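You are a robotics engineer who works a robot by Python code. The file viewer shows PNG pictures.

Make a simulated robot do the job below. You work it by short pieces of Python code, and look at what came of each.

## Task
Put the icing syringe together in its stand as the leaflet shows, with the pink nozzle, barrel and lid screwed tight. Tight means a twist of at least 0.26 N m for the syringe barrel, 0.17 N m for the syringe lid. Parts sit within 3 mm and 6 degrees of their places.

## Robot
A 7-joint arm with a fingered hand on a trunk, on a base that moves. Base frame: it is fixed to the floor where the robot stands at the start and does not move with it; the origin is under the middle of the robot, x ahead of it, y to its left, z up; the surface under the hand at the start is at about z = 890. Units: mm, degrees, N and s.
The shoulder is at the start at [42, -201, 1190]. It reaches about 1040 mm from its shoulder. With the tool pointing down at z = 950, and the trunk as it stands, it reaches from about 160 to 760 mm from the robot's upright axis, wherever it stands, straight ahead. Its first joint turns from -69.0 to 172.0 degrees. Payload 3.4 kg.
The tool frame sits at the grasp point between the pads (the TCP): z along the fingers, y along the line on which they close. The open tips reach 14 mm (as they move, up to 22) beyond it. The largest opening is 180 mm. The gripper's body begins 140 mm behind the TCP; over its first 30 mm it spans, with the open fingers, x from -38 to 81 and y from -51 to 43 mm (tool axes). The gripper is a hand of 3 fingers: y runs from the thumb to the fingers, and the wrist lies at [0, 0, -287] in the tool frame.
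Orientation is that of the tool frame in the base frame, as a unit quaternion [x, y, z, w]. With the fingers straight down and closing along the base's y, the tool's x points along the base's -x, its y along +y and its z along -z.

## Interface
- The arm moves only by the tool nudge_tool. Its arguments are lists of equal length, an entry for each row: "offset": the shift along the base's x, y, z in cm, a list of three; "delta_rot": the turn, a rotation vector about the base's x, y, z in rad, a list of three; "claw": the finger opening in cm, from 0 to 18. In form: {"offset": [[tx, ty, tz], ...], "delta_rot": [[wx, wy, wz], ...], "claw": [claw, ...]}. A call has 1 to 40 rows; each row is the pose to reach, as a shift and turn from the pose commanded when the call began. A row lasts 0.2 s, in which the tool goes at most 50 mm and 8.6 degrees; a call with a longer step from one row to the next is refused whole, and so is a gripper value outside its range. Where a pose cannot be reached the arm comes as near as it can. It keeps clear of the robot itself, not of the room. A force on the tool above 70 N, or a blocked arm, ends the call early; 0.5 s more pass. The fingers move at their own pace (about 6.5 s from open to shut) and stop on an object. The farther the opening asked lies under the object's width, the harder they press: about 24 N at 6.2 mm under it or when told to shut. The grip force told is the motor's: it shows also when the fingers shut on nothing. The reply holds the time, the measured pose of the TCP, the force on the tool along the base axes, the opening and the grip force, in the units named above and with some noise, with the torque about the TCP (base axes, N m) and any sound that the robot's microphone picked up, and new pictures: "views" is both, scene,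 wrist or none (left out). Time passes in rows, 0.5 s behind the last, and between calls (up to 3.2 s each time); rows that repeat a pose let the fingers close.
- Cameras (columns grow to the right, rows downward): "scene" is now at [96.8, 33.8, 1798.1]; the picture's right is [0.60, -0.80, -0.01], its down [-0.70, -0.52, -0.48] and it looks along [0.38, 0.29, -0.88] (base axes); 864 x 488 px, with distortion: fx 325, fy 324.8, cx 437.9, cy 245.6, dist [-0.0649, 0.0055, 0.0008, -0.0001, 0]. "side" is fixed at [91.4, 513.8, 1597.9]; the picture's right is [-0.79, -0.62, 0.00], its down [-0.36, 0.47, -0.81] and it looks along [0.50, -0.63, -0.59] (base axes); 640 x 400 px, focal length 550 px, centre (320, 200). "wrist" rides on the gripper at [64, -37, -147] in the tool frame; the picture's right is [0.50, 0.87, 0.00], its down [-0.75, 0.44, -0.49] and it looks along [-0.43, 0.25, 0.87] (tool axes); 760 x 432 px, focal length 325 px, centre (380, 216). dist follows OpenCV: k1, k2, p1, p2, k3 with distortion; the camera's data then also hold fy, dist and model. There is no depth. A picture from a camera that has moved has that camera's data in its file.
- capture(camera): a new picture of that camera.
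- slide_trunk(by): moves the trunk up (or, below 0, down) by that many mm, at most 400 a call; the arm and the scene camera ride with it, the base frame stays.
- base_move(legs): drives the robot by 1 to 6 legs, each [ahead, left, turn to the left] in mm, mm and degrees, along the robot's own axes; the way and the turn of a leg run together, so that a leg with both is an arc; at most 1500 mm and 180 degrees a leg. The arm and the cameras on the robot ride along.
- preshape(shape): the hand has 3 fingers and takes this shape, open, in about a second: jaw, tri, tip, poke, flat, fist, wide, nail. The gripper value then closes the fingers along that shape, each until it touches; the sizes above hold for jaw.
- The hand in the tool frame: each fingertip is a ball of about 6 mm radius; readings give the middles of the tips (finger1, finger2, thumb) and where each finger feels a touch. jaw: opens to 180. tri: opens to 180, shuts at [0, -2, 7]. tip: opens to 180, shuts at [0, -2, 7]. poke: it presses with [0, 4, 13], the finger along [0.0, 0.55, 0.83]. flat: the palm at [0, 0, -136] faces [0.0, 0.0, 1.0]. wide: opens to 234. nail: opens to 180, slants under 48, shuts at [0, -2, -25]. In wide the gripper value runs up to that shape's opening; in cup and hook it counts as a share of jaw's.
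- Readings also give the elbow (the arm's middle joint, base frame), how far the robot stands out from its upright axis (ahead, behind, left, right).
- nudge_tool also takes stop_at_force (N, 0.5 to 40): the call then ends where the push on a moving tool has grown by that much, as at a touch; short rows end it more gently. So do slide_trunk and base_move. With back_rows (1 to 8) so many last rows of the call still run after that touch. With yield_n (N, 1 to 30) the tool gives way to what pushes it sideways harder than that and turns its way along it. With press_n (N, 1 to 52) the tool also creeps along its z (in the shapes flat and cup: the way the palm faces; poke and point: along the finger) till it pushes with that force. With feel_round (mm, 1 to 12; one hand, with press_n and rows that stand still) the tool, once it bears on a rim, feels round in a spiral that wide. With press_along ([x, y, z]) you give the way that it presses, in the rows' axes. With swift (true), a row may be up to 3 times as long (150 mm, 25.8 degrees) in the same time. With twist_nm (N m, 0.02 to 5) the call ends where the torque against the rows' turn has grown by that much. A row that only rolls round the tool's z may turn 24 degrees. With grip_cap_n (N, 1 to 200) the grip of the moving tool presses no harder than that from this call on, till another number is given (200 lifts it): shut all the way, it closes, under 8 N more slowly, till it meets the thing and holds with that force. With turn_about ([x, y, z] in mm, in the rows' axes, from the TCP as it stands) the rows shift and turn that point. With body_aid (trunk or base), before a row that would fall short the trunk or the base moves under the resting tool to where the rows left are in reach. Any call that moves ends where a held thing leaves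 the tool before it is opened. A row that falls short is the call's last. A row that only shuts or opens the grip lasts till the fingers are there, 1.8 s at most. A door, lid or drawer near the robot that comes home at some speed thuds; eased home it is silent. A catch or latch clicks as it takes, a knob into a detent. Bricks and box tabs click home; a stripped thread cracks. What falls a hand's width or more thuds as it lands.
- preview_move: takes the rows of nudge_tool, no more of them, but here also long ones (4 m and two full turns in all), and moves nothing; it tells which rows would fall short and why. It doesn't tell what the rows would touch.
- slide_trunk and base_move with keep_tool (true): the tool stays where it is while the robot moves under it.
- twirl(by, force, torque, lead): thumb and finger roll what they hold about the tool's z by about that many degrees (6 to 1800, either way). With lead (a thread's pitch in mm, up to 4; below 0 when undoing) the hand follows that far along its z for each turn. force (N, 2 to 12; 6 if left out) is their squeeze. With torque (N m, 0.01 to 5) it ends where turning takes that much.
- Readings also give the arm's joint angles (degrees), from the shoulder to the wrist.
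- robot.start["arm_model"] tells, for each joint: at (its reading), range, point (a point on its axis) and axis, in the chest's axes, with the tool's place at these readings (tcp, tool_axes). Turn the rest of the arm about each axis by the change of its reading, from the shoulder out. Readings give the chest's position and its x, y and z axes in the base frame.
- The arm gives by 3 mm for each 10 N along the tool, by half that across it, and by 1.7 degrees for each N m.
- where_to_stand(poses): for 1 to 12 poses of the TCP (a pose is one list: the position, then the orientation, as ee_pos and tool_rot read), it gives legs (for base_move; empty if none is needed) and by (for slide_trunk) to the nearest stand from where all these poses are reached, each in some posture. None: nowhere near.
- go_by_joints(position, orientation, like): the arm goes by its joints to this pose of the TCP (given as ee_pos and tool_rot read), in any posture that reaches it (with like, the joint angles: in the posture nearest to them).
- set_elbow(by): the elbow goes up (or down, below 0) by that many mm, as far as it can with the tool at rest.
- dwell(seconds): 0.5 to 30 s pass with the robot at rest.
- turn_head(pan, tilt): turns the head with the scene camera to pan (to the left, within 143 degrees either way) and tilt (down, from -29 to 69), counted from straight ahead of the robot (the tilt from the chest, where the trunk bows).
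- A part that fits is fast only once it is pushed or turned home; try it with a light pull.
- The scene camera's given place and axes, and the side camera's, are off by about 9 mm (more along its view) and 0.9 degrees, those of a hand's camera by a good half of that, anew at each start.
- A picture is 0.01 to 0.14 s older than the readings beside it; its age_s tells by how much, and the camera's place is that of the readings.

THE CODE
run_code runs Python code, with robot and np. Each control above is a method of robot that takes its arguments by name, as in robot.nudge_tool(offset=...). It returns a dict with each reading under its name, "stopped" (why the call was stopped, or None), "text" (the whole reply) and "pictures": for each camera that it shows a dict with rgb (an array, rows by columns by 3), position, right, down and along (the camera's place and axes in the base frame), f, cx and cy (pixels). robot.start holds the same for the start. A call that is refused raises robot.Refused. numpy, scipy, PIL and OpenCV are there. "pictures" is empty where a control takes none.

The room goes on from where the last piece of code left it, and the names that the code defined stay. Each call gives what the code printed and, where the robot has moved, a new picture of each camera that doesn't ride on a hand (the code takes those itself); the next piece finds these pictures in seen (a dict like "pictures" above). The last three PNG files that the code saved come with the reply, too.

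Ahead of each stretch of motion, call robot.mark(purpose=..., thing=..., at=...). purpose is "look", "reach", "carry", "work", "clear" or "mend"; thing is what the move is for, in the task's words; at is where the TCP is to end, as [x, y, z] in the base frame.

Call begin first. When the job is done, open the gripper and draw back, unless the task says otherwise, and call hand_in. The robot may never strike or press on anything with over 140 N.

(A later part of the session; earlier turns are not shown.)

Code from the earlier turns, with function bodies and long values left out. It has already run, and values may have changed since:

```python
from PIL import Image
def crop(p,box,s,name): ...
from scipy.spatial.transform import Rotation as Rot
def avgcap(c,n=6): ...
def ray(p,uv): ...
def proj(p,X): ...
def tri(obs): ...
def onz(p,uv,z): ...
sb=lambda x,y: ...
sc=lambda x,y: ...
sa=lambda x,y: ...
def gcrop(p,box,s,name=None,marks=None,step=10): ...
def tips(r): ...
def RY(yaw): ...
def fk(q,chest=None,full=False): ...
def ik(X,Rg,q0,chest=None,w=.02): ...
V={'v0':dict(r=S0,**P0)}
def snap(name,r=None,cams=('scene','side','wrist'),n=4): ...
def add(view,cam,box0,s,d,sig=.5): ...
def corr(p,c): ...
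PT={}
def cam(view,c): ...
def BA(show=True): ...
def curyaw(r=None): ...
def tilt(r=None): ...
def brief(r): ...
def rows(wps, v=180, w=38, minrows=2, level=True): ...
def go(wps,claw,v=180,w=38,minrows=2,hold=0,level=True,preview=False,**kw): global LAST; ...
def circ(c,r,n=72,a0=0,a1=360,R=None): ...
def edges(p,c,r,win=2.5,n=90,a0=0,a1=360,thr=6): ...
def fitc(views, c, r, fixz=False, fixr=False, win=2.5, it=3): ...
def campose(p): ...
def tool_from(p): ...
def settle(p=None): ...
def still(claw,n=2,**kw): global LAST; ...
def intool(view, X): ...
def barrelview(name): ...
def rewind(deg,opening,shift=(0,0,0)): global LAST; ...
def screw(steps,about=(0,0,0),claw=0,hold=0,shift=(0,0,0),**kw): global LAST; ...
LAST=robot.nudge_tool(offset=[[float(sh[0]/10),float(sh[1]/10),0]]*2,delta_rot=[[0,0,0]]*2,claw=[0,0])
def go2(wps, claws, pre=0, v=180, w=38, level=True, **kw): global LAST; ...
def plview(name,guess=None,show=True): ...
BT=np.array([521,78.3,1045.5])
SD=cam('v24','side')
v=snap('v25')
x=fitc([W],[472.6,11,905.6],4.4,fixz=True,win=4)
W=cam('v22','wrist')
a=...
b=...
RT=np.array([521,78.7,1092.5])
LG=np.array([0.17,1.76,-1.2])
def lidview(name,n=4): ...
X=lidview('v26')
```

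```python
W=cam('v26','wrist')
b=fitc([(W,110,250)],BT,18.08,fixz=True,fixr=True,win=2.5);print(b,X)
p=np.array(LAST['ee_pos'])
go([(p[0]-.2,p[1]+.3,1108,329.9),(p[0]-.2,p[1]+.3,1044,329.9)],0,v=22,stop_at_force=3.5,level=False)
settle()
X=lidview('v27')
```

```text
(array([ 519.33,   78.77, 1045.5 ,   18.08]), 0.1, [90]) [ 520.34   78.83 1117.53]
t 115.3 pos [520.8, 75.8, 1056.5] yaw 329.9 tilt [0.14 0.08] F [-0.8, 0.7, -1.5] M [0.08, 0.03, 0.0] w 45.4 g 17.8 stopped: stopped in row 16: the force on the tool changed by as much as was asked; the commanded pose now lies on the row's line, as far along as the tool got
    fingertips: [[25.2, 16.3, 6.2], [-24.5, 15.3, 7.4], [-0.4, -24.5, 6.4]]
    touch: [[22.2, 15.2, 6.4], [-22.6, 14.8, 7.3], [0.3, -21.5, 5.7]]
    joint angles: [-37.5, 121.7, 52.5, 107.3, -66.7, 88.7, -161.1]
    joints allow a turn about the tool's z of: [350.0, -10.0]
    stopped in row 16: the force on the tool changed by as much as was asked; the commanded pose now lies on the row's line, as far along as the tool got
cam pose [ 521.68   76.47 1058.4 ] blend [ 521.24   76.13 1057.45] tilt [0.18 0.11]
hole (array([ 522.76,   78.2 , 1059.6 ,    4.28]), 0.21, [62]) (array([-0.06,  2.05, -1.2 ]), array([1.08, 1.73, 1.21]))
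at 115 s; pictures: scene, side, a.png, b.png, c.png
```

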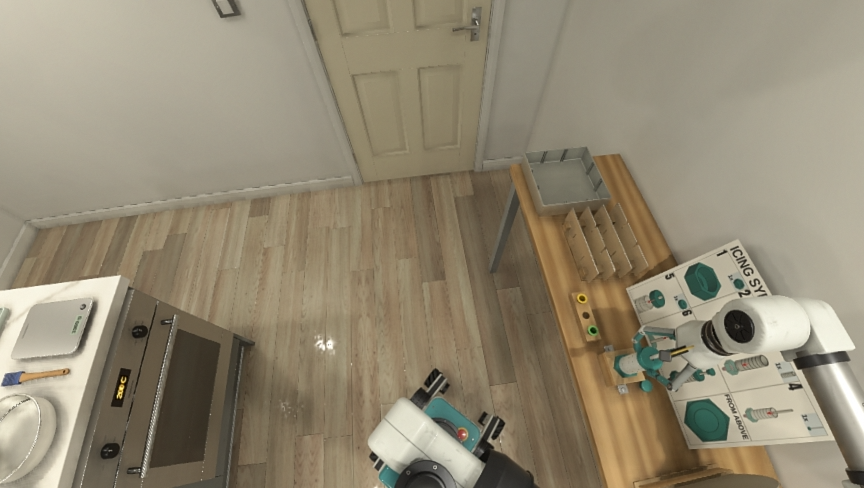

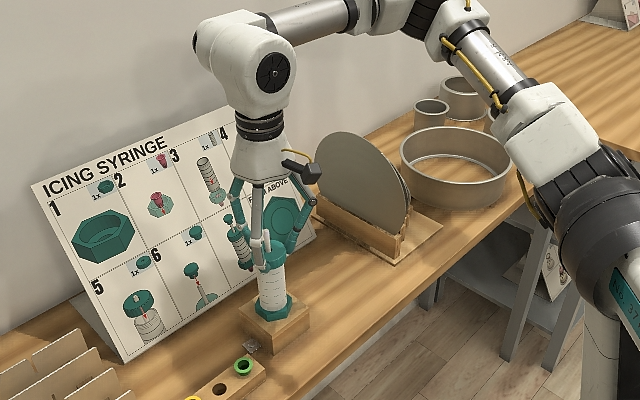

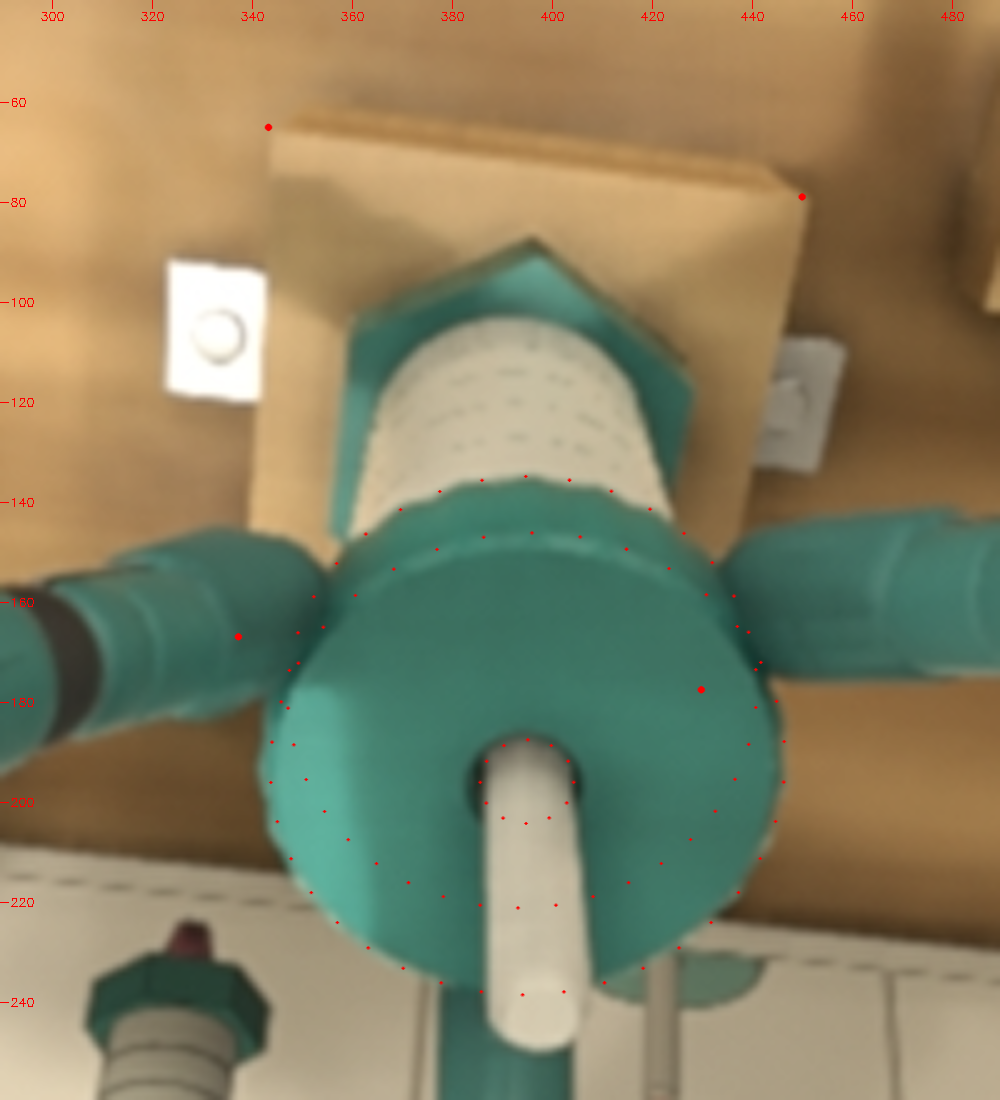

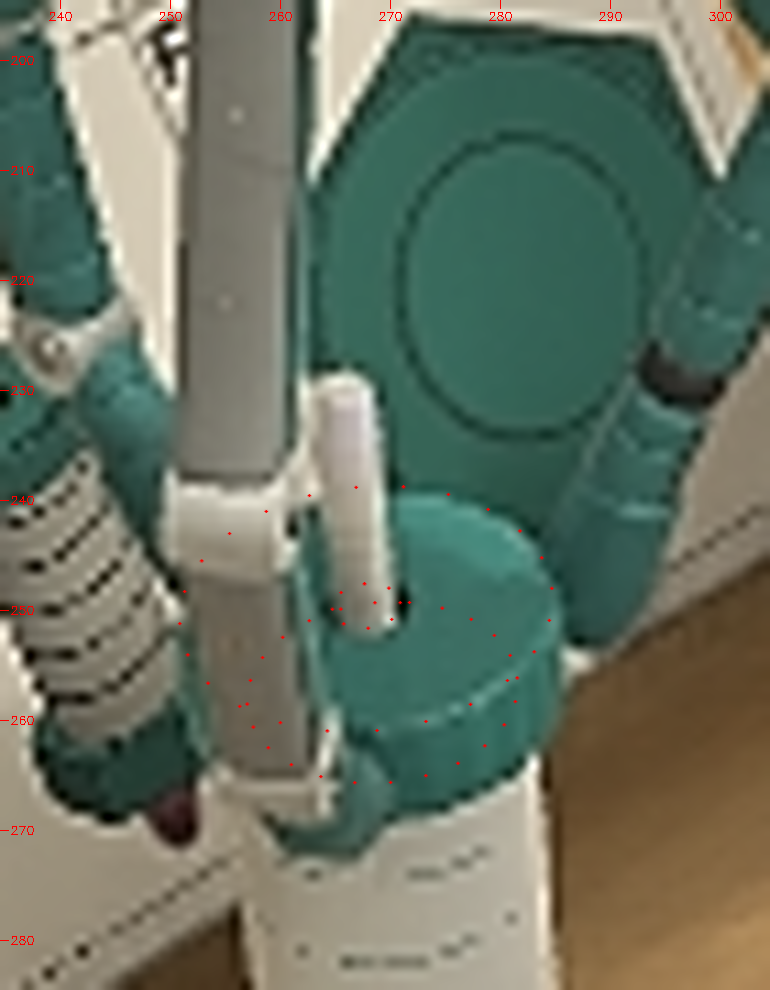

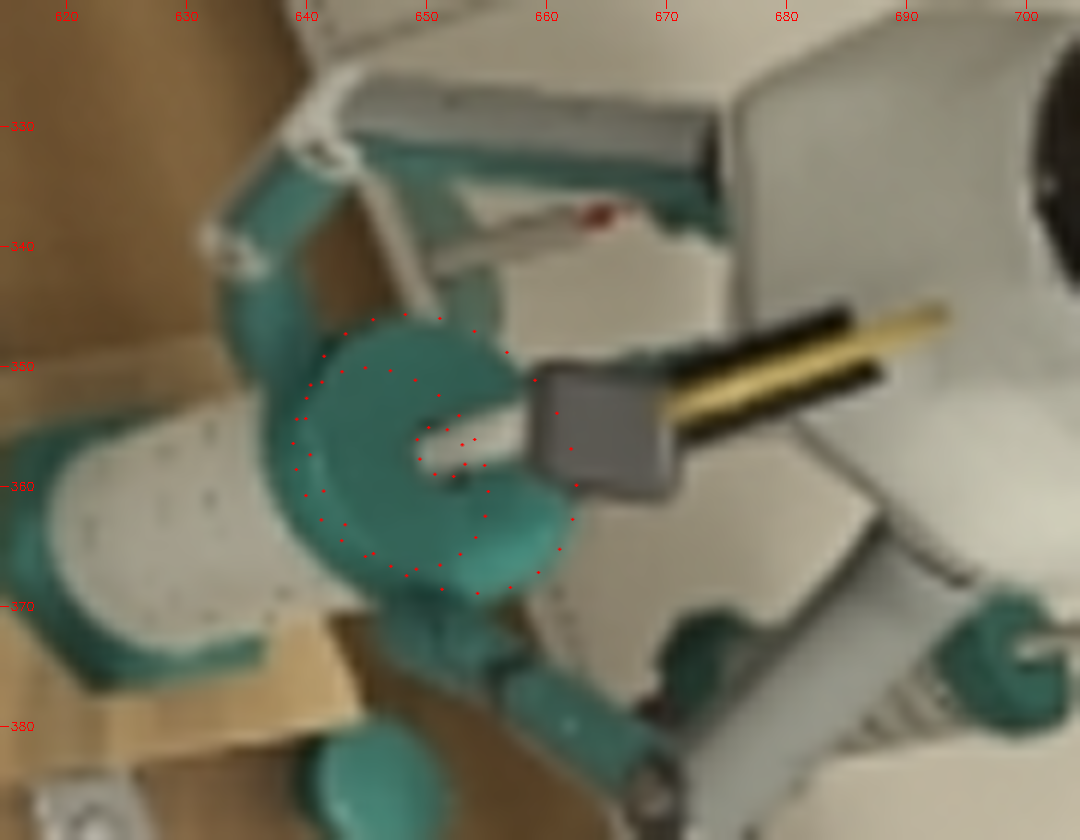

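```python
robot.mark(purpose="work",thing="syringe lid",at=[520,77,1047])
LAST=robot.nudge_tool(offset=[[-.04,.04,0]]+[[-.07,.07,0]]*4,delta_rot=[[0,0,0]]*5,claw=[0]*5,press_n=4);brief(LAST)
settle()
X=lidview('v28')
```

```text
t 116.5 pos [519.9, 76.8, 1053.9] yaw 330.0 tilt [0.28 0.16] F [-1.3, -1.3, 5.6] M [0.06, 0.0, -0.01] w 45.7 g 17.6 stopped: None
    mean force: [-0.84, -0.48, 2.53]
    fingertips: [[25.2, 16.3, 6.2], [-24.5, 15.3, 7.4], [-0.6, -26.2, 6.8]]
    touch: [[22.6, 13.8, 6.5], [-21.9, 13.7, 6.1], [-0.4, -21.4, 5.5]]
    joint angles: [-37.9, 121.8, 52.3, 107.6, -67.0, 88.0, -160.9]
    joints allow a turn about the tool's z of: [350.0, -10.0]
cam pose [ 521.76   76.71 1053.29] blend [ 520.83   76.75 1053.6 ] tilt [0.36 0.19]
hole (array([ 522.82,   78.4 , 1054.5 ,    4.25]), 0.32, [61]) (array([-0.07,  2.  , -1.2 ]), array([1.06, 1.69, 1.21]))
at 117 s; pictures: scene, side, a.png, b.png, c.png
```

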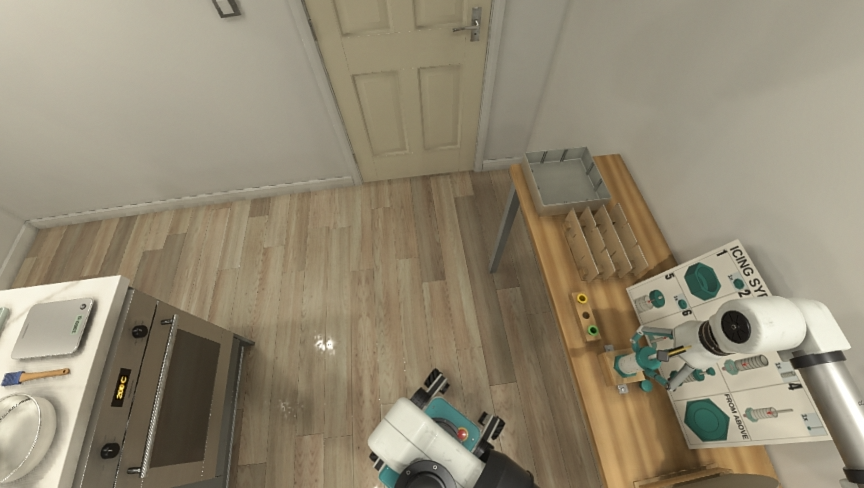

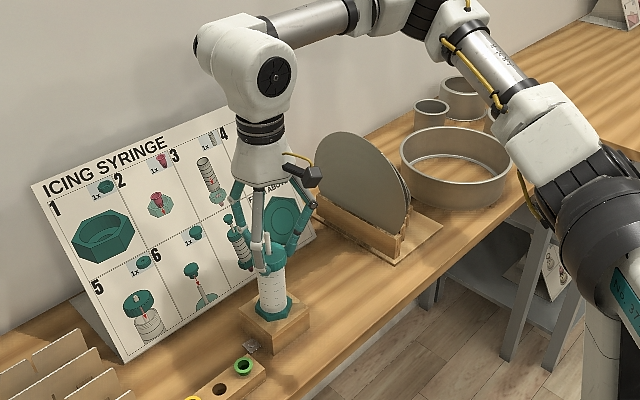

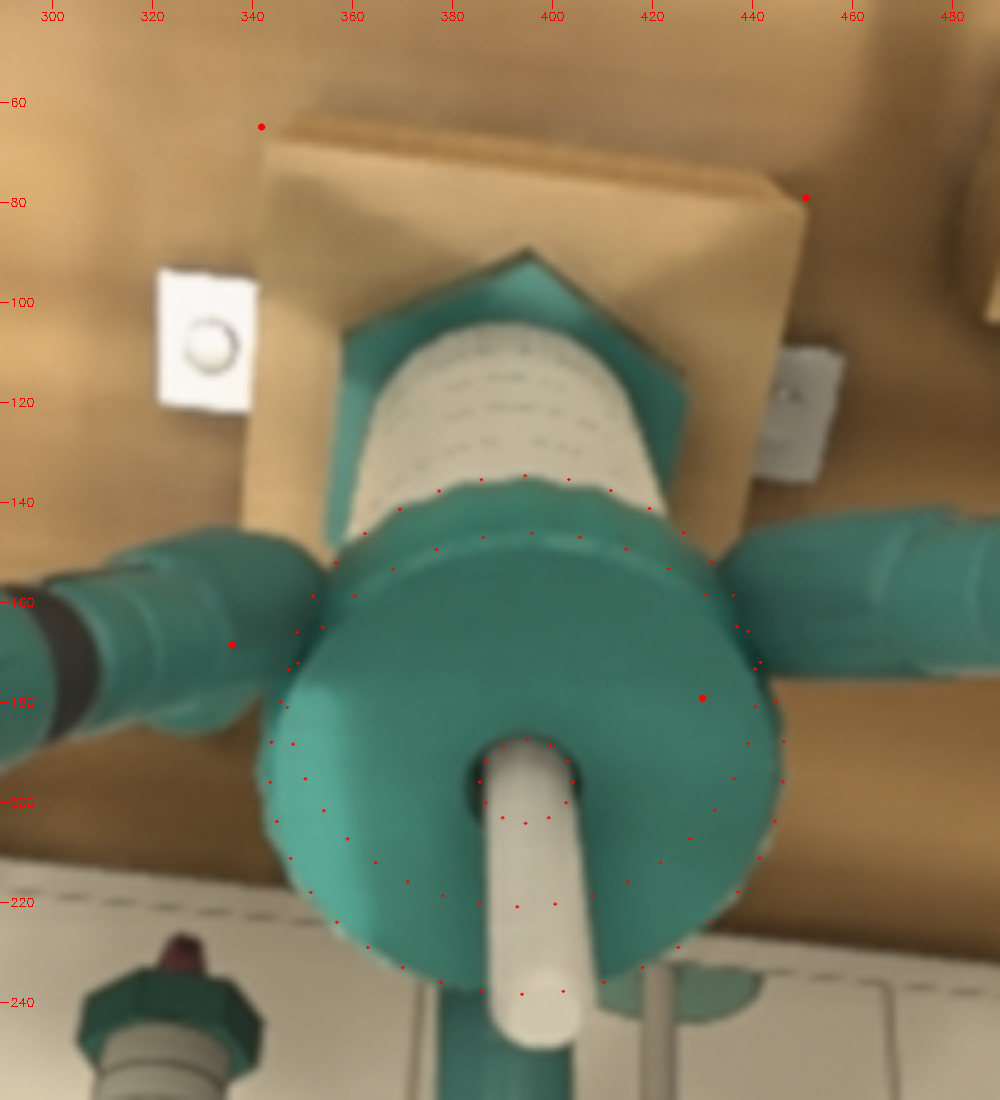

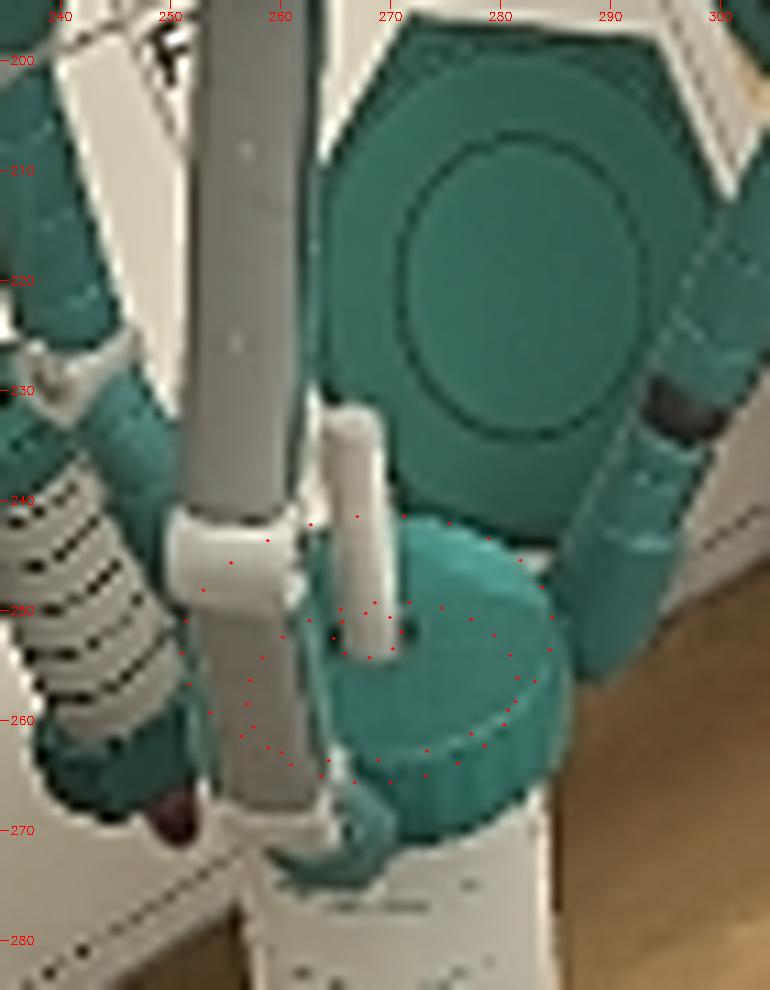

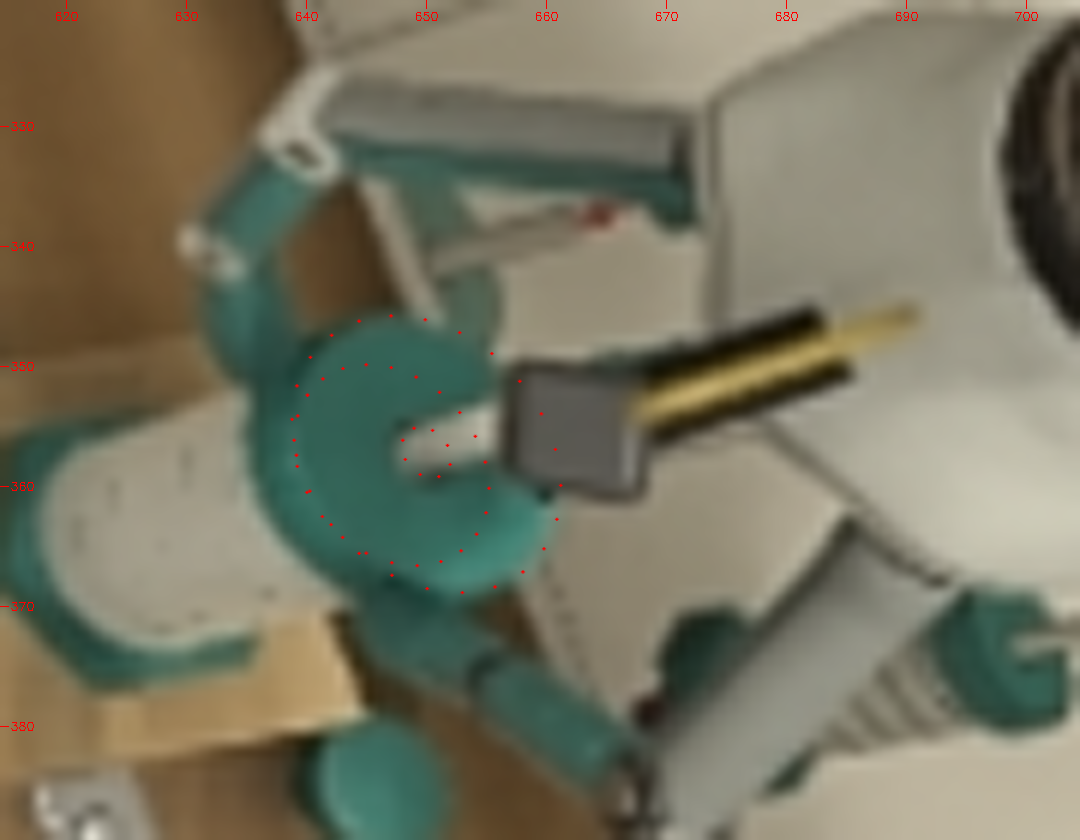

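```python
Image.fromarray(np.hstack([gcrop(V[k]['side'],(245,220,300,330),8) for k in ['v26','v27','v28']])).save('d.png')
for k in ['v27','v28']:
    print(k,np.abs(V[k]['side']['rgb'][303:325,252:294].astype(float)-V['v26']['side']['rgb'][303:325,252:294]).mean())
screw([4]+[8.4]*38+[5],(0.7,1.5,0),shift=(-.3,0,0),press_n=4,twist_nm=0.12)
settle()
snap('v29')
gcrop(V['v29']['side'],(235,205,305,330),8,'b.png')
gcrop(V['v29']['wrist'],(290,40,490,260),5,'a.png',step=20)
```

```text
v27 11.857864357864358
v28 5.745670995670996
t 125.2 pos [519.6, 76.4, 1050.2] yaw 1.6 tilt [ 0.   -0.11] F [1.0, -0.8, 3.2] M [0.03, 0.03, 0.0] w 44.9 g 18.8 stopped: None
    fingertips: [[23.9, 15.5, 5.3], [-25.2, 15.2, 6.2], [0.8, -26.0, 6.8]]
    touch: [[20.6, 15.5, 5.8], [-21.6, 13.9, 5.7], [-0.3, -22.0, 6.9]]
    joint angles: [-12.0, 148.2, 6.1, 110.9, -38.2, 60.1, 145.0]
    joints allow a turn about the tool's z of: [20.0, -340.0]
cam pose [ 521.08   78.2  1049.95] blend [ 520.34   77.3  1050.08] tilt [-0.01 -0.01]
at 125 s; pictures: scene, side, d.png, b.png, a.png
```

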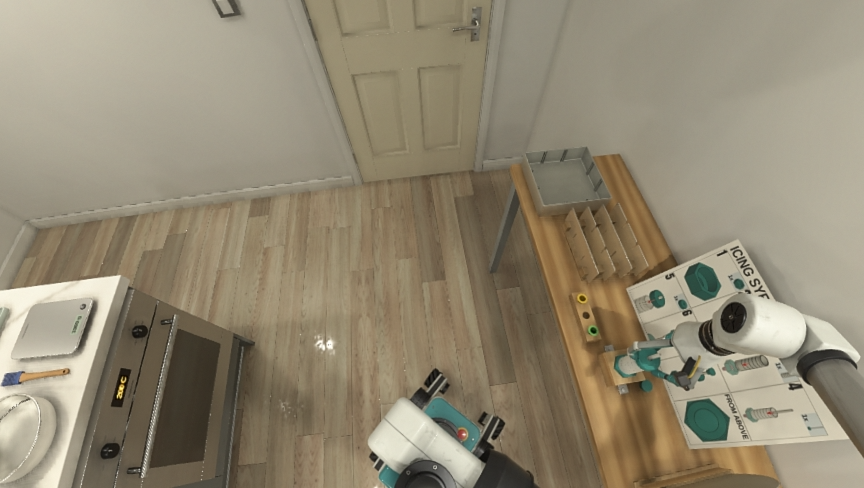

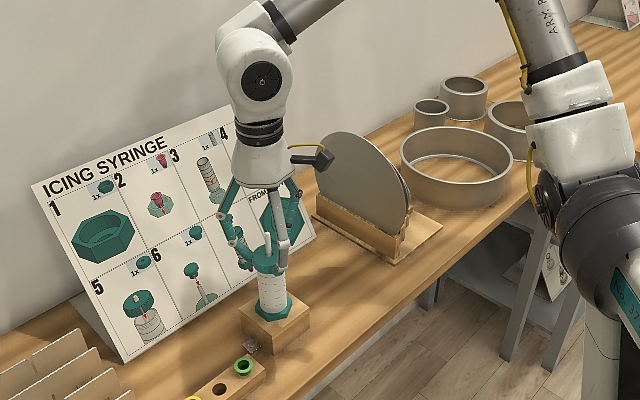

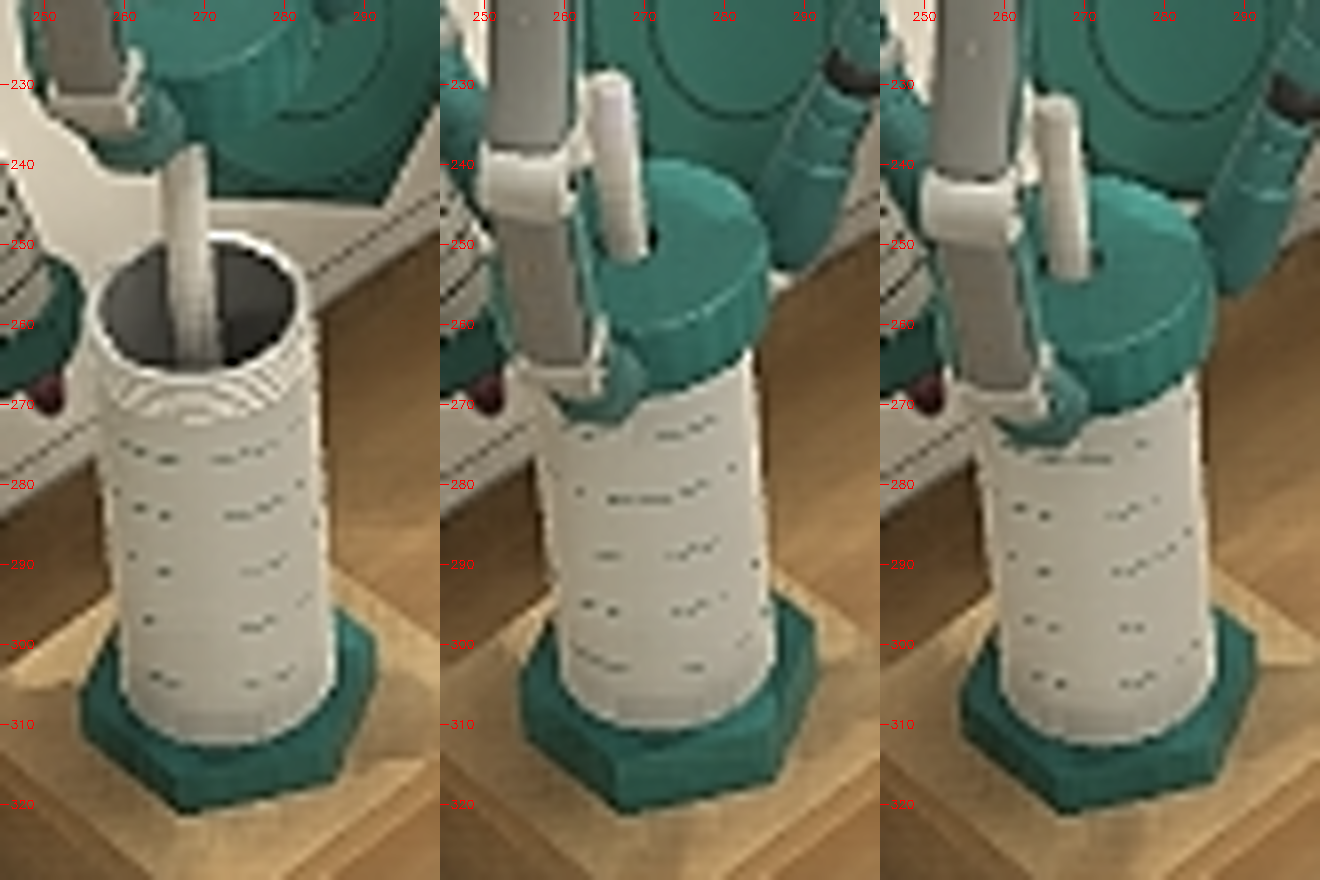

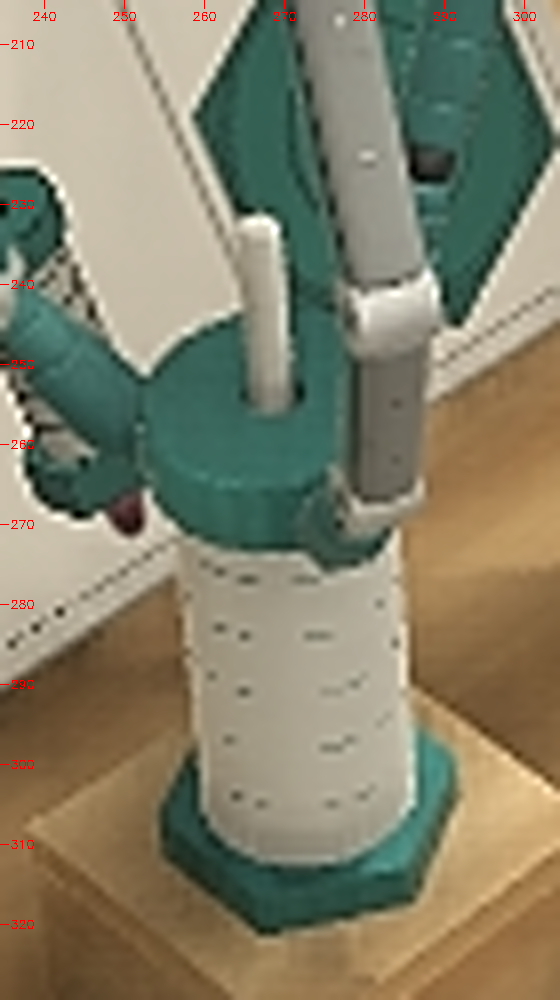

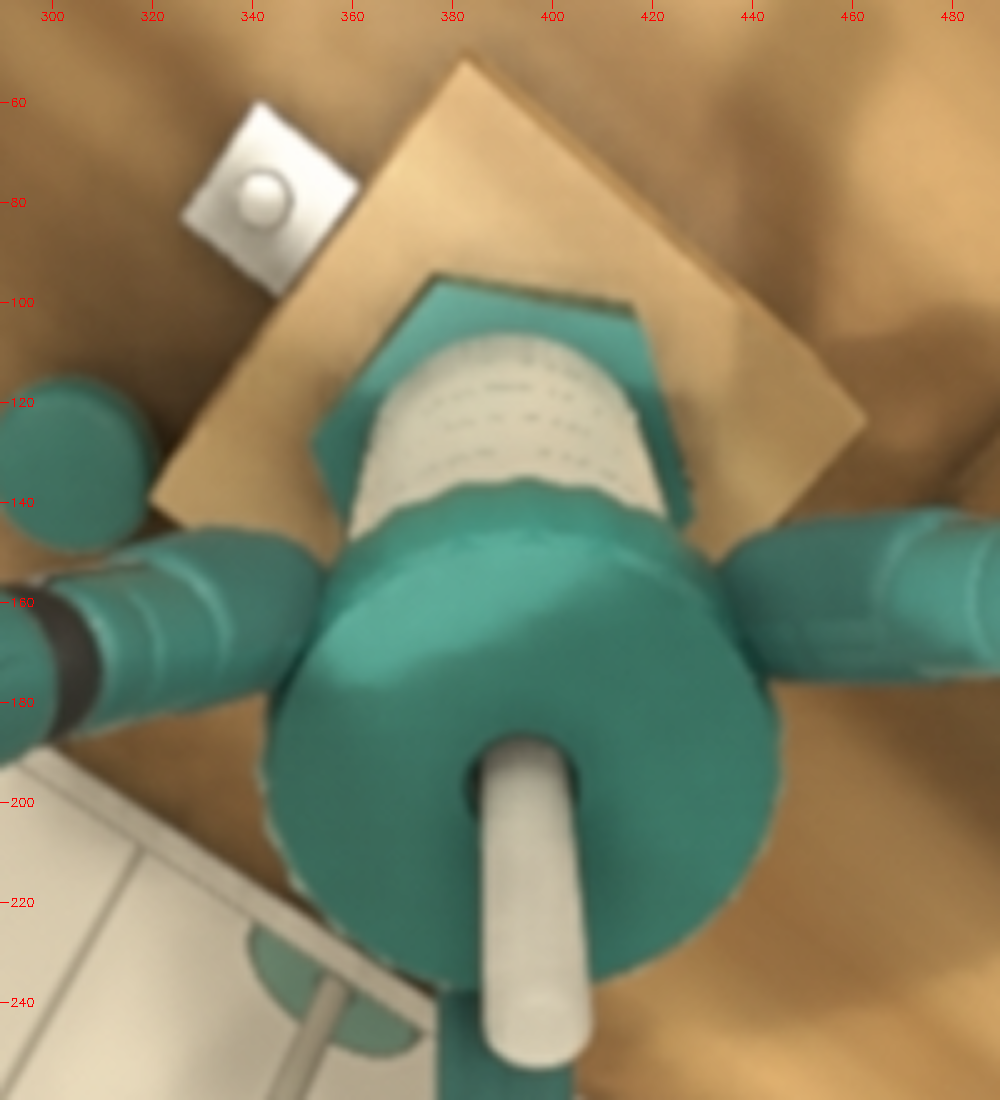

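```python
rewind(328,62)
settle()
v=snap('v30',cams=('wrist',));W=cam('v30','wrist');t,R=tool_from(v['wrist'])
x=fitc([(W,-80,80)],[521,78.4,1051],24.8,fixz=True,fixr=True,win=6);print(x,intool('v30',x[0][:3]))
gcrop(v['wrist'],(290,40,490,260),5,'a.png',[proj(W,circ(x[0][:3],24.8,36)),proj(W,circ(x[0][:3],5.5,12))],step=20)
```

```text
t 130.0 pos [519.7, 77.7, 1049.0] yaw 329.9 tilt [0.03 0.11] F [-0.5, 0.6, 0.2] M [-0.01, 0.02, -0.03] w 63.5 g 0.2 stopped: None
    fingertips: [[32.0, 18.9, 7.2], [-32.2, 19.2, 6.4], [0.0, -36.9, 7.8]]
    joint angles: [-42.5, 120.5, 58.0, 107.5, -69.0, 90.3, -159.7]
    joints allow a turn about the tool's z of: [350.0, -10.0]
cam pose [ 522.38   77.28 1049.2 ] blend [ 521.04   77.49 1049.1 ] tilt [0.16 0.1 ]
(array([ 522.33,   78.32, 1051.  ,   24.8 ]), 0.44, [73]) (array([ 0.55,  0.88, -1.8 ]), array([-0.04,  1.03,  1.8 ]))
at 130 s; pictures: scene, side, a.png
```

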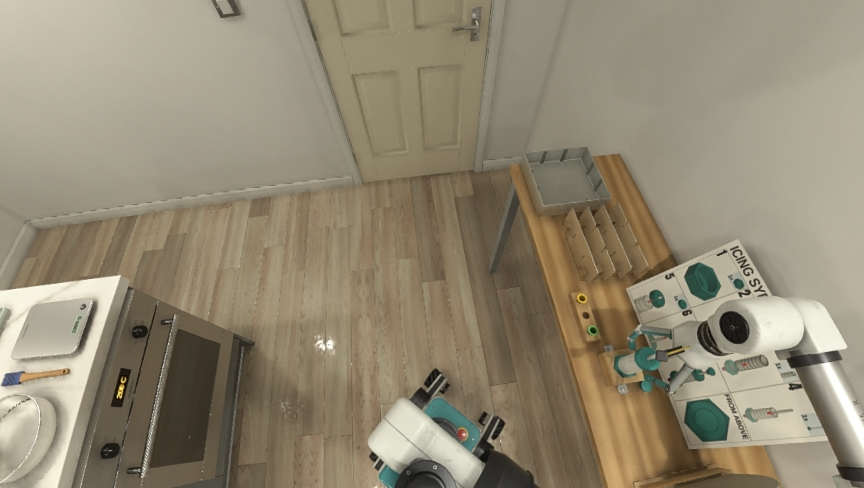

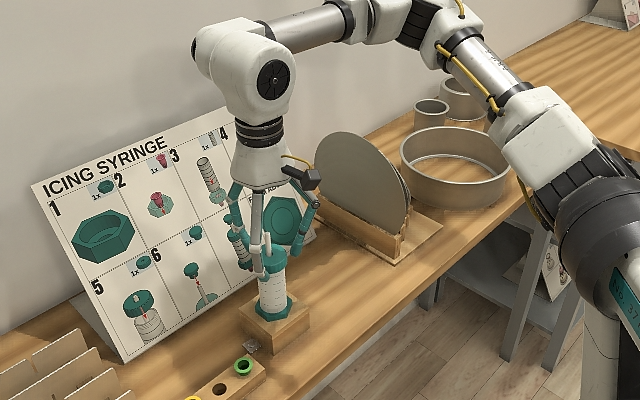

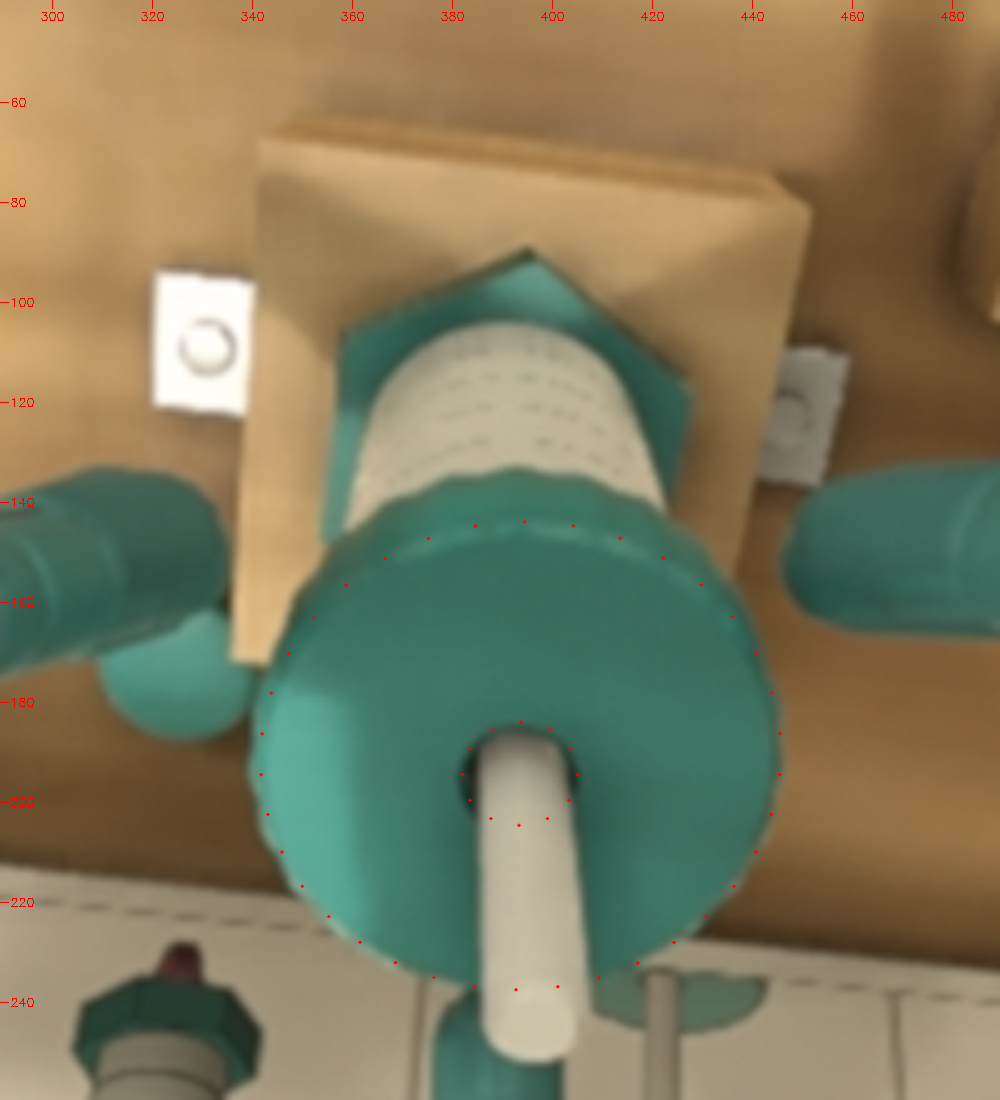

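```python
still(0,1)
screw([4.2]*40,(0,1.0,0),press_n=4,twist_nm=0.11)
if not LAST['stopped']:
    ab=Rot.from_euler('z',-168,degrees=True).apply([0,1.0,0])
    screw([4.2]*40,ab,press_n=4,twist_nm=0.11)
settle()
snap('v31')
gcrop(V['v31']['side'],(235,205,305,330),8,'b.png')
gcrop(V['v31']['wrist'],(290,40,490,260),5,'a.png',step=20)
```

```text
t 131.7 pos [521.1, 77.5, 1049.0] yaw 329.9 tilt [0.03 0.11] F [0.1, 0.6, 0.8] M [0.06, -0.05, 0.03] w 46.4 g 18.1 stopped: None
    mean force: [0.16, 0.09, 0.2]
    fingertips: [[25.5, 15.5, 7.4], [-22.8, 13.6, 6.5], [0.5, -26.7, 5.8]]
    touch: [[22.5, 12.7, 6.9], [-21.3, 11.8, 7.8], [0.8, -24.4, 5.6]]
    joint angles: [-42.5, 120.4, 58.0, 107.5, -69.1, 90.2, -159.7]
    joints allow a turn about the tool's z of: [350.0, -10.0]
t 140.3 pos [520.6, 79.5, 1047.2] yaw 161.7 tilt [-0.34  0.05] F [-0.2, 1.2, 4.5] M [-0.05, 0.02, 0.05] w 47.0 g 18.0 stopped: None
    fingertips: [[24.6, 15.1, 5.8], [-22.8, 13.6, 6.5], [0.5, -26.7, 5.8]]
    touch: [[23.2, 13.3, 6.0], [-20.9, 11.4, 7.1], [1.5, -24.3, 6.3]]
    joint angles: [-25.2, 129.3, 32.2, 108.1, -58.6, 77.0, 1.6]
    joints allow a turn about the tool's z of: [180.0, -180.0]
t 148.9 pos [521.9, 77.1, 1045.1] yaw -6.0 tilt [0.14 0.45] F [1.6, 1.9, 5.0] M [0.0, 0.01, 0.04] w 46.9 g 18.1 stopped: None
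    fingertips: [[25.1, 14.4, 6.5], [-22.8, 13.6, 6.5], [0.0, -27.5, 5.8]]
    touch: [[23.3, 12.5, 6.0], [-20.5, 11.1, 7.6], [0.7, -23.8, 5.9]]
    joint angles: [-12.3, 148.2, 5.8, 111.2, -38.4, 58.8, 152.7]
    joints allow a turn about the tool's z of: [10.0, -350.0]
cam pose [ 522.27   78.26 1044.71] blend [ 522.09   77.68 1044.91] tilt [0.14 0.44]
at 149 s; pictures: scene, side, b.png, a.png
```

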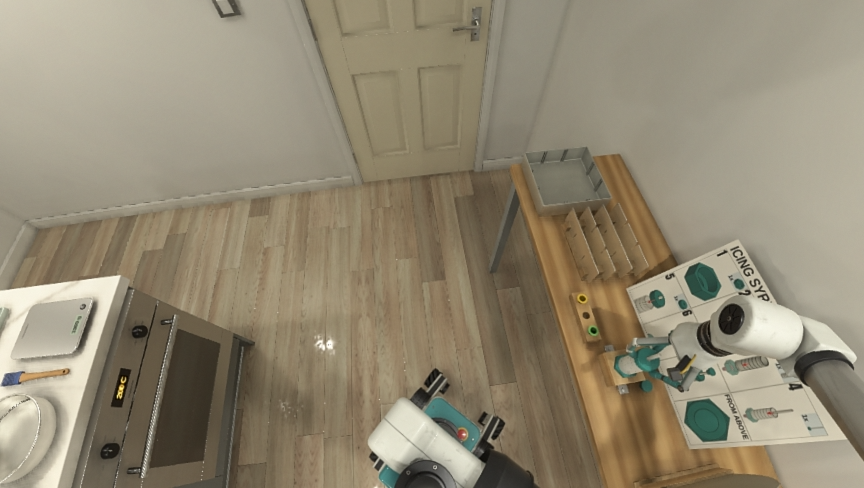

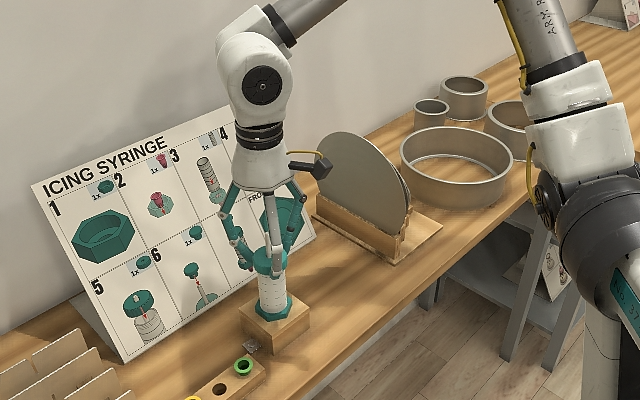

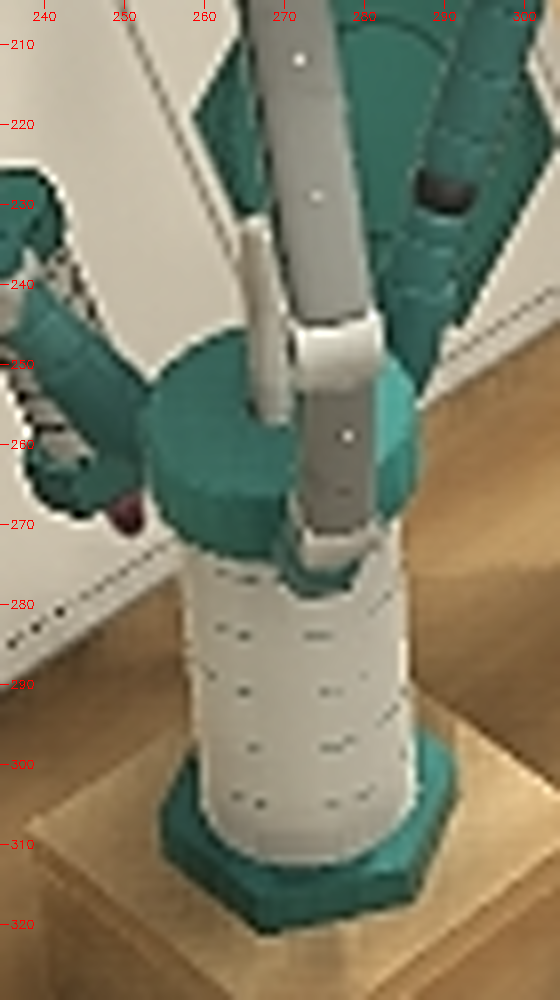

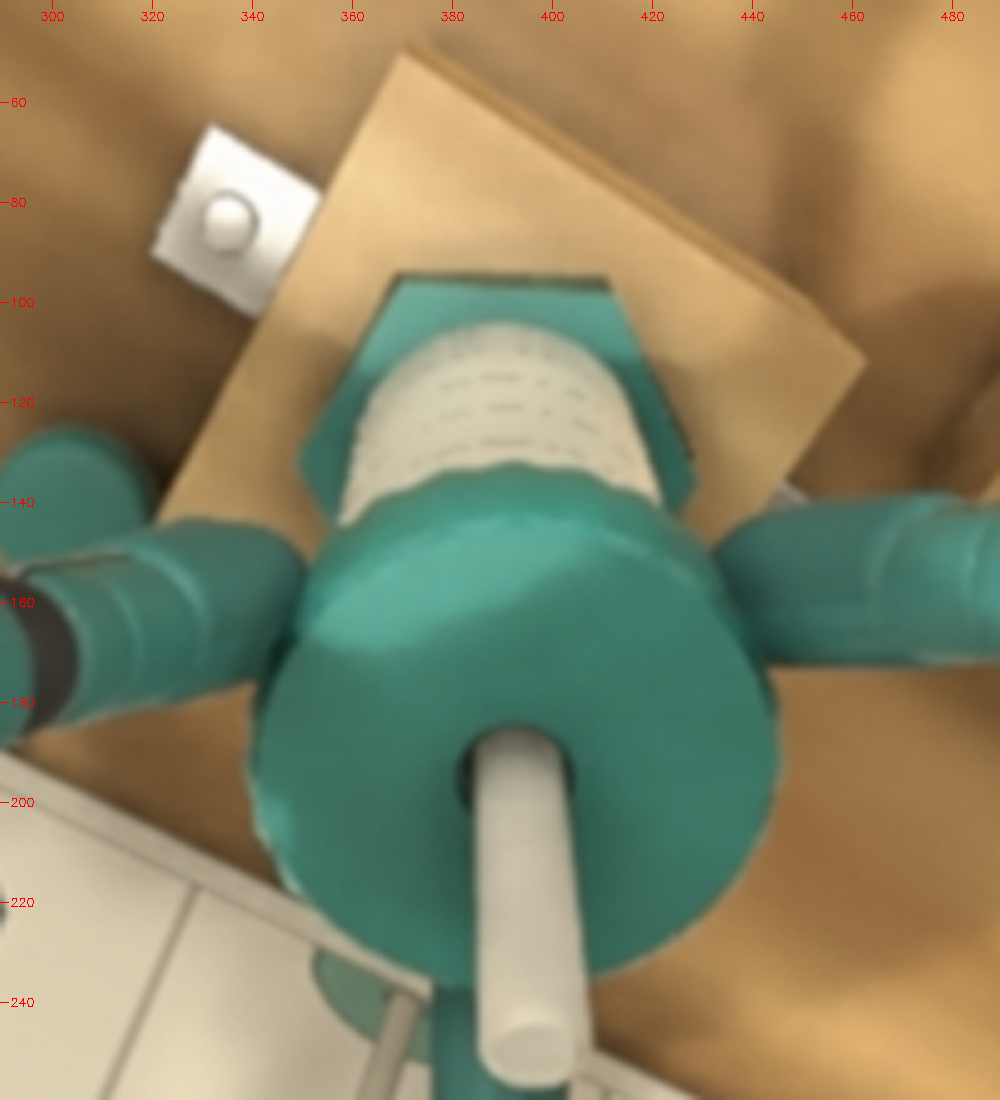

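```python
rewind(220,62)
settle()
v=snap('v32',cams=('wrist',));W=cam('v32','wrist');t,R=tool_from(v['wrist'])
a0=curyaw()+30
x=fitc([(W,a0-85,a0+85)],[521.3,78.4,1048.5],24.8,fixz=True,fixr=True,win=6);d=intool('v32',x[0][:3])[1];print(x,d)
gcrop(v['wrist'],(290,40,490,260),5,'a.png',[proj(W,circ(x[0][:3],24.8,36)),proj(W,circ(x[0][:3],5.5,12))],step=20)
```

```text
t 153.2 pos [520.4, 75.6, 1043.1] yaw 214.0 tilt [-0.26 -0.32] F [0.4, -0.2, -0.8] M [-0.02, -0.02, 0.05] w 62.3 g 0.0 stopped: None
    fingertips: [[31.6, 18.7, 7.0], [-31.9, 19.3, 6.8], [-0.1, -36.7, 7.6]]
    joint angles: [-34.1, 123.8, 45.3, 107.6, -64.8, 84.3, -46.5]
    joints allow a turn about the tool's z of: [230.0, -130.0]
cam pose [ 521.55   76.63 1043.69] blend [ 520.98   76.11 1043.39] tilt [-0.27 -0.38]
(array([ 520.57,   78.22, 1048.5 ,   24.8 ]), 0.13, [77]) [-0.98  1.6   4.81]
at 153 s; pictures: scene, side, a.png
```

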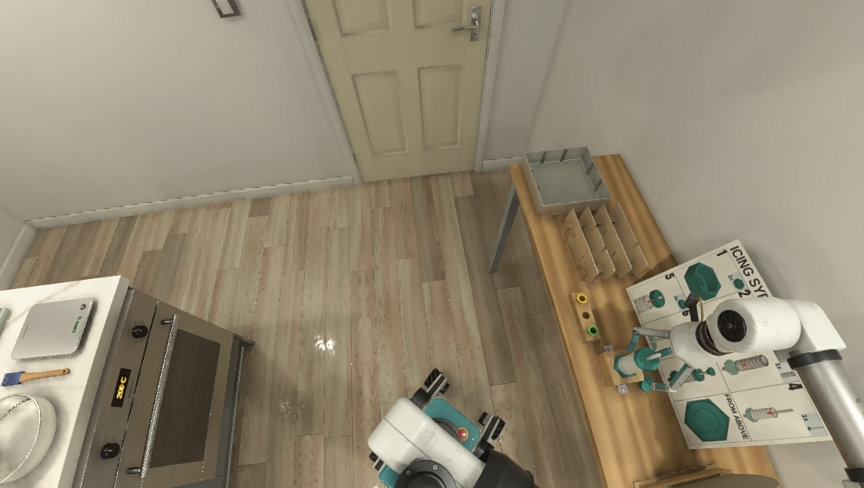

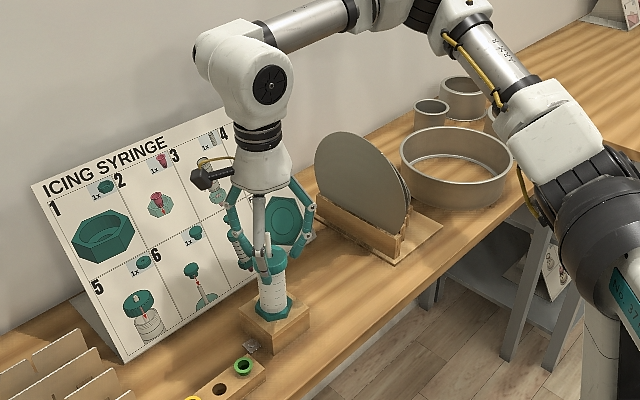

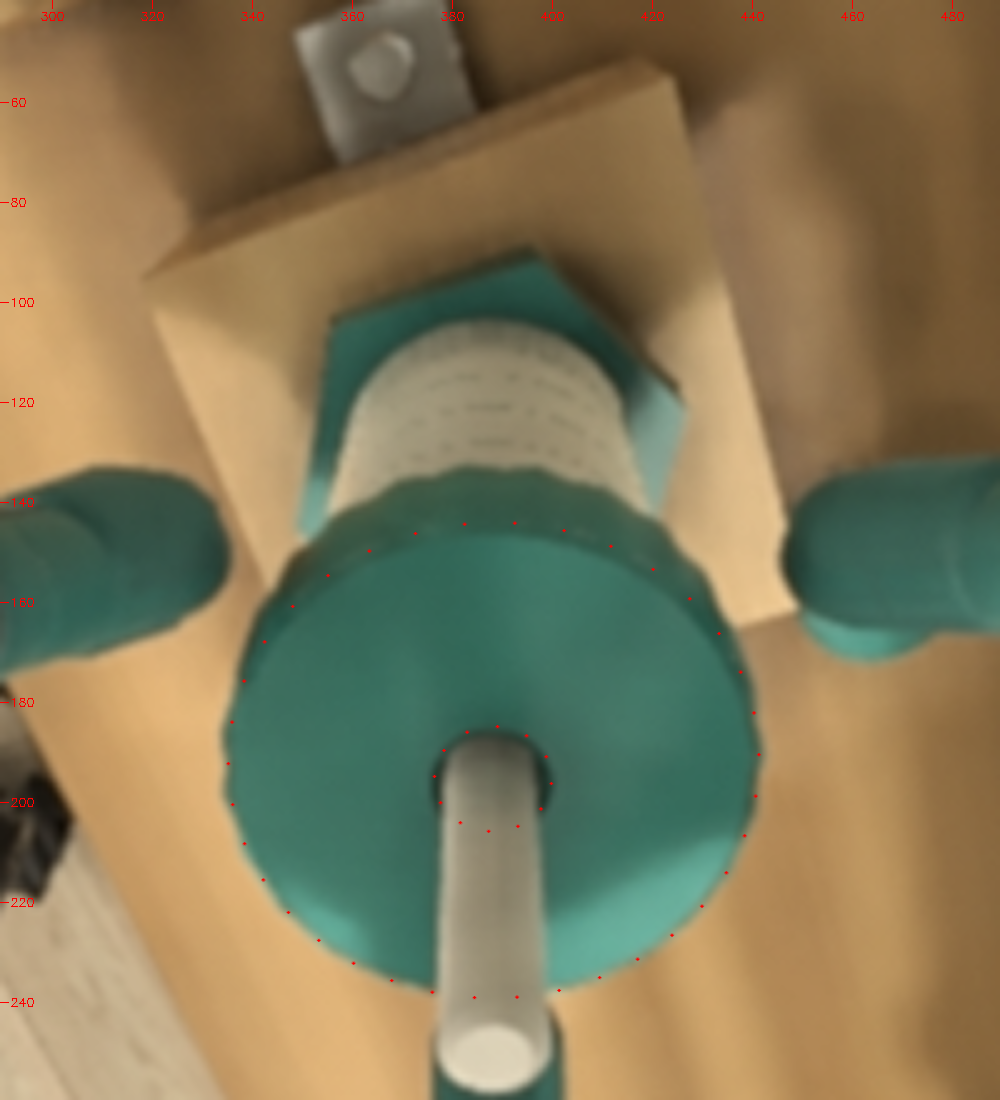

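```python
LAST=robot.nudge_tool(offset=[[-.05,.12,.35]]*2,delta_rot=[[0,0,0]]*2,claw=[5.6,0]);brief(LAST)
screw([3]*40,(0,0,0),press_n=4,twist_nm=0.12)
settle()
```

```text
t 154.4 pos [521.2, 78.3, 1045.8] yaw 214.0 tilt [-0.37 -0.35] F [-0.8, 0.4, 0.3] M [-0.02, -0.02, 0.03] w 47.8 g 18.3 stopped: None
    fingertips: [[24.0, 13.4, 5.8], [-23.7, 15.0, 6.9], [1.0, -27.5, 5.9]]
    touch: [[20.8, 13.2, 6.1], [-23.0, 13.3, 6.0], [-0.4, -23.7, 6.7]]
    joint angles: [-34.0, 124.1, 45.4, 107.4, -64.5, 84.4, -46.5]
    joints allow a turn about the tool's z of: [230.0, -130.0]
t 157.9 pos [520.6, 78.2, 1044.5] yaw 175.0 tilt [-0.35 -0.21] F [-0.3, -0.8, 1.5] M [0.0, 0.02, 0.11] w 47.8 g 17.9 stopped: stopped in row 14: the torque grew by the amount asked; the commanded pose is now the measured one
    fingertips: [[24.0, 13.4, 5.8], [-23.3, 15.2, 6.1], [1.0, -27.5, 5.9]]
    touch: [[21.3, 11.9, 6.5], [-21.3, 13.5, 5.8], [-0.1, -24.6, 6.4]]
    joint angles: [-29.8, 126.3, 39.0, 107.7, -62.0, 81.0, -9.3]
    joints allow a turn about the tool's z of: [200.0, -170.0]
    stopped in row 14: the torque grew by the amount asked; the commanded pose is now the measured one
cam pose [ 520.66   77.68 1044.25] blend [ 520.63   77.94 1044.38] tilt [-0.37 -0.26]
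at 158 s; pictures: scene, side
```

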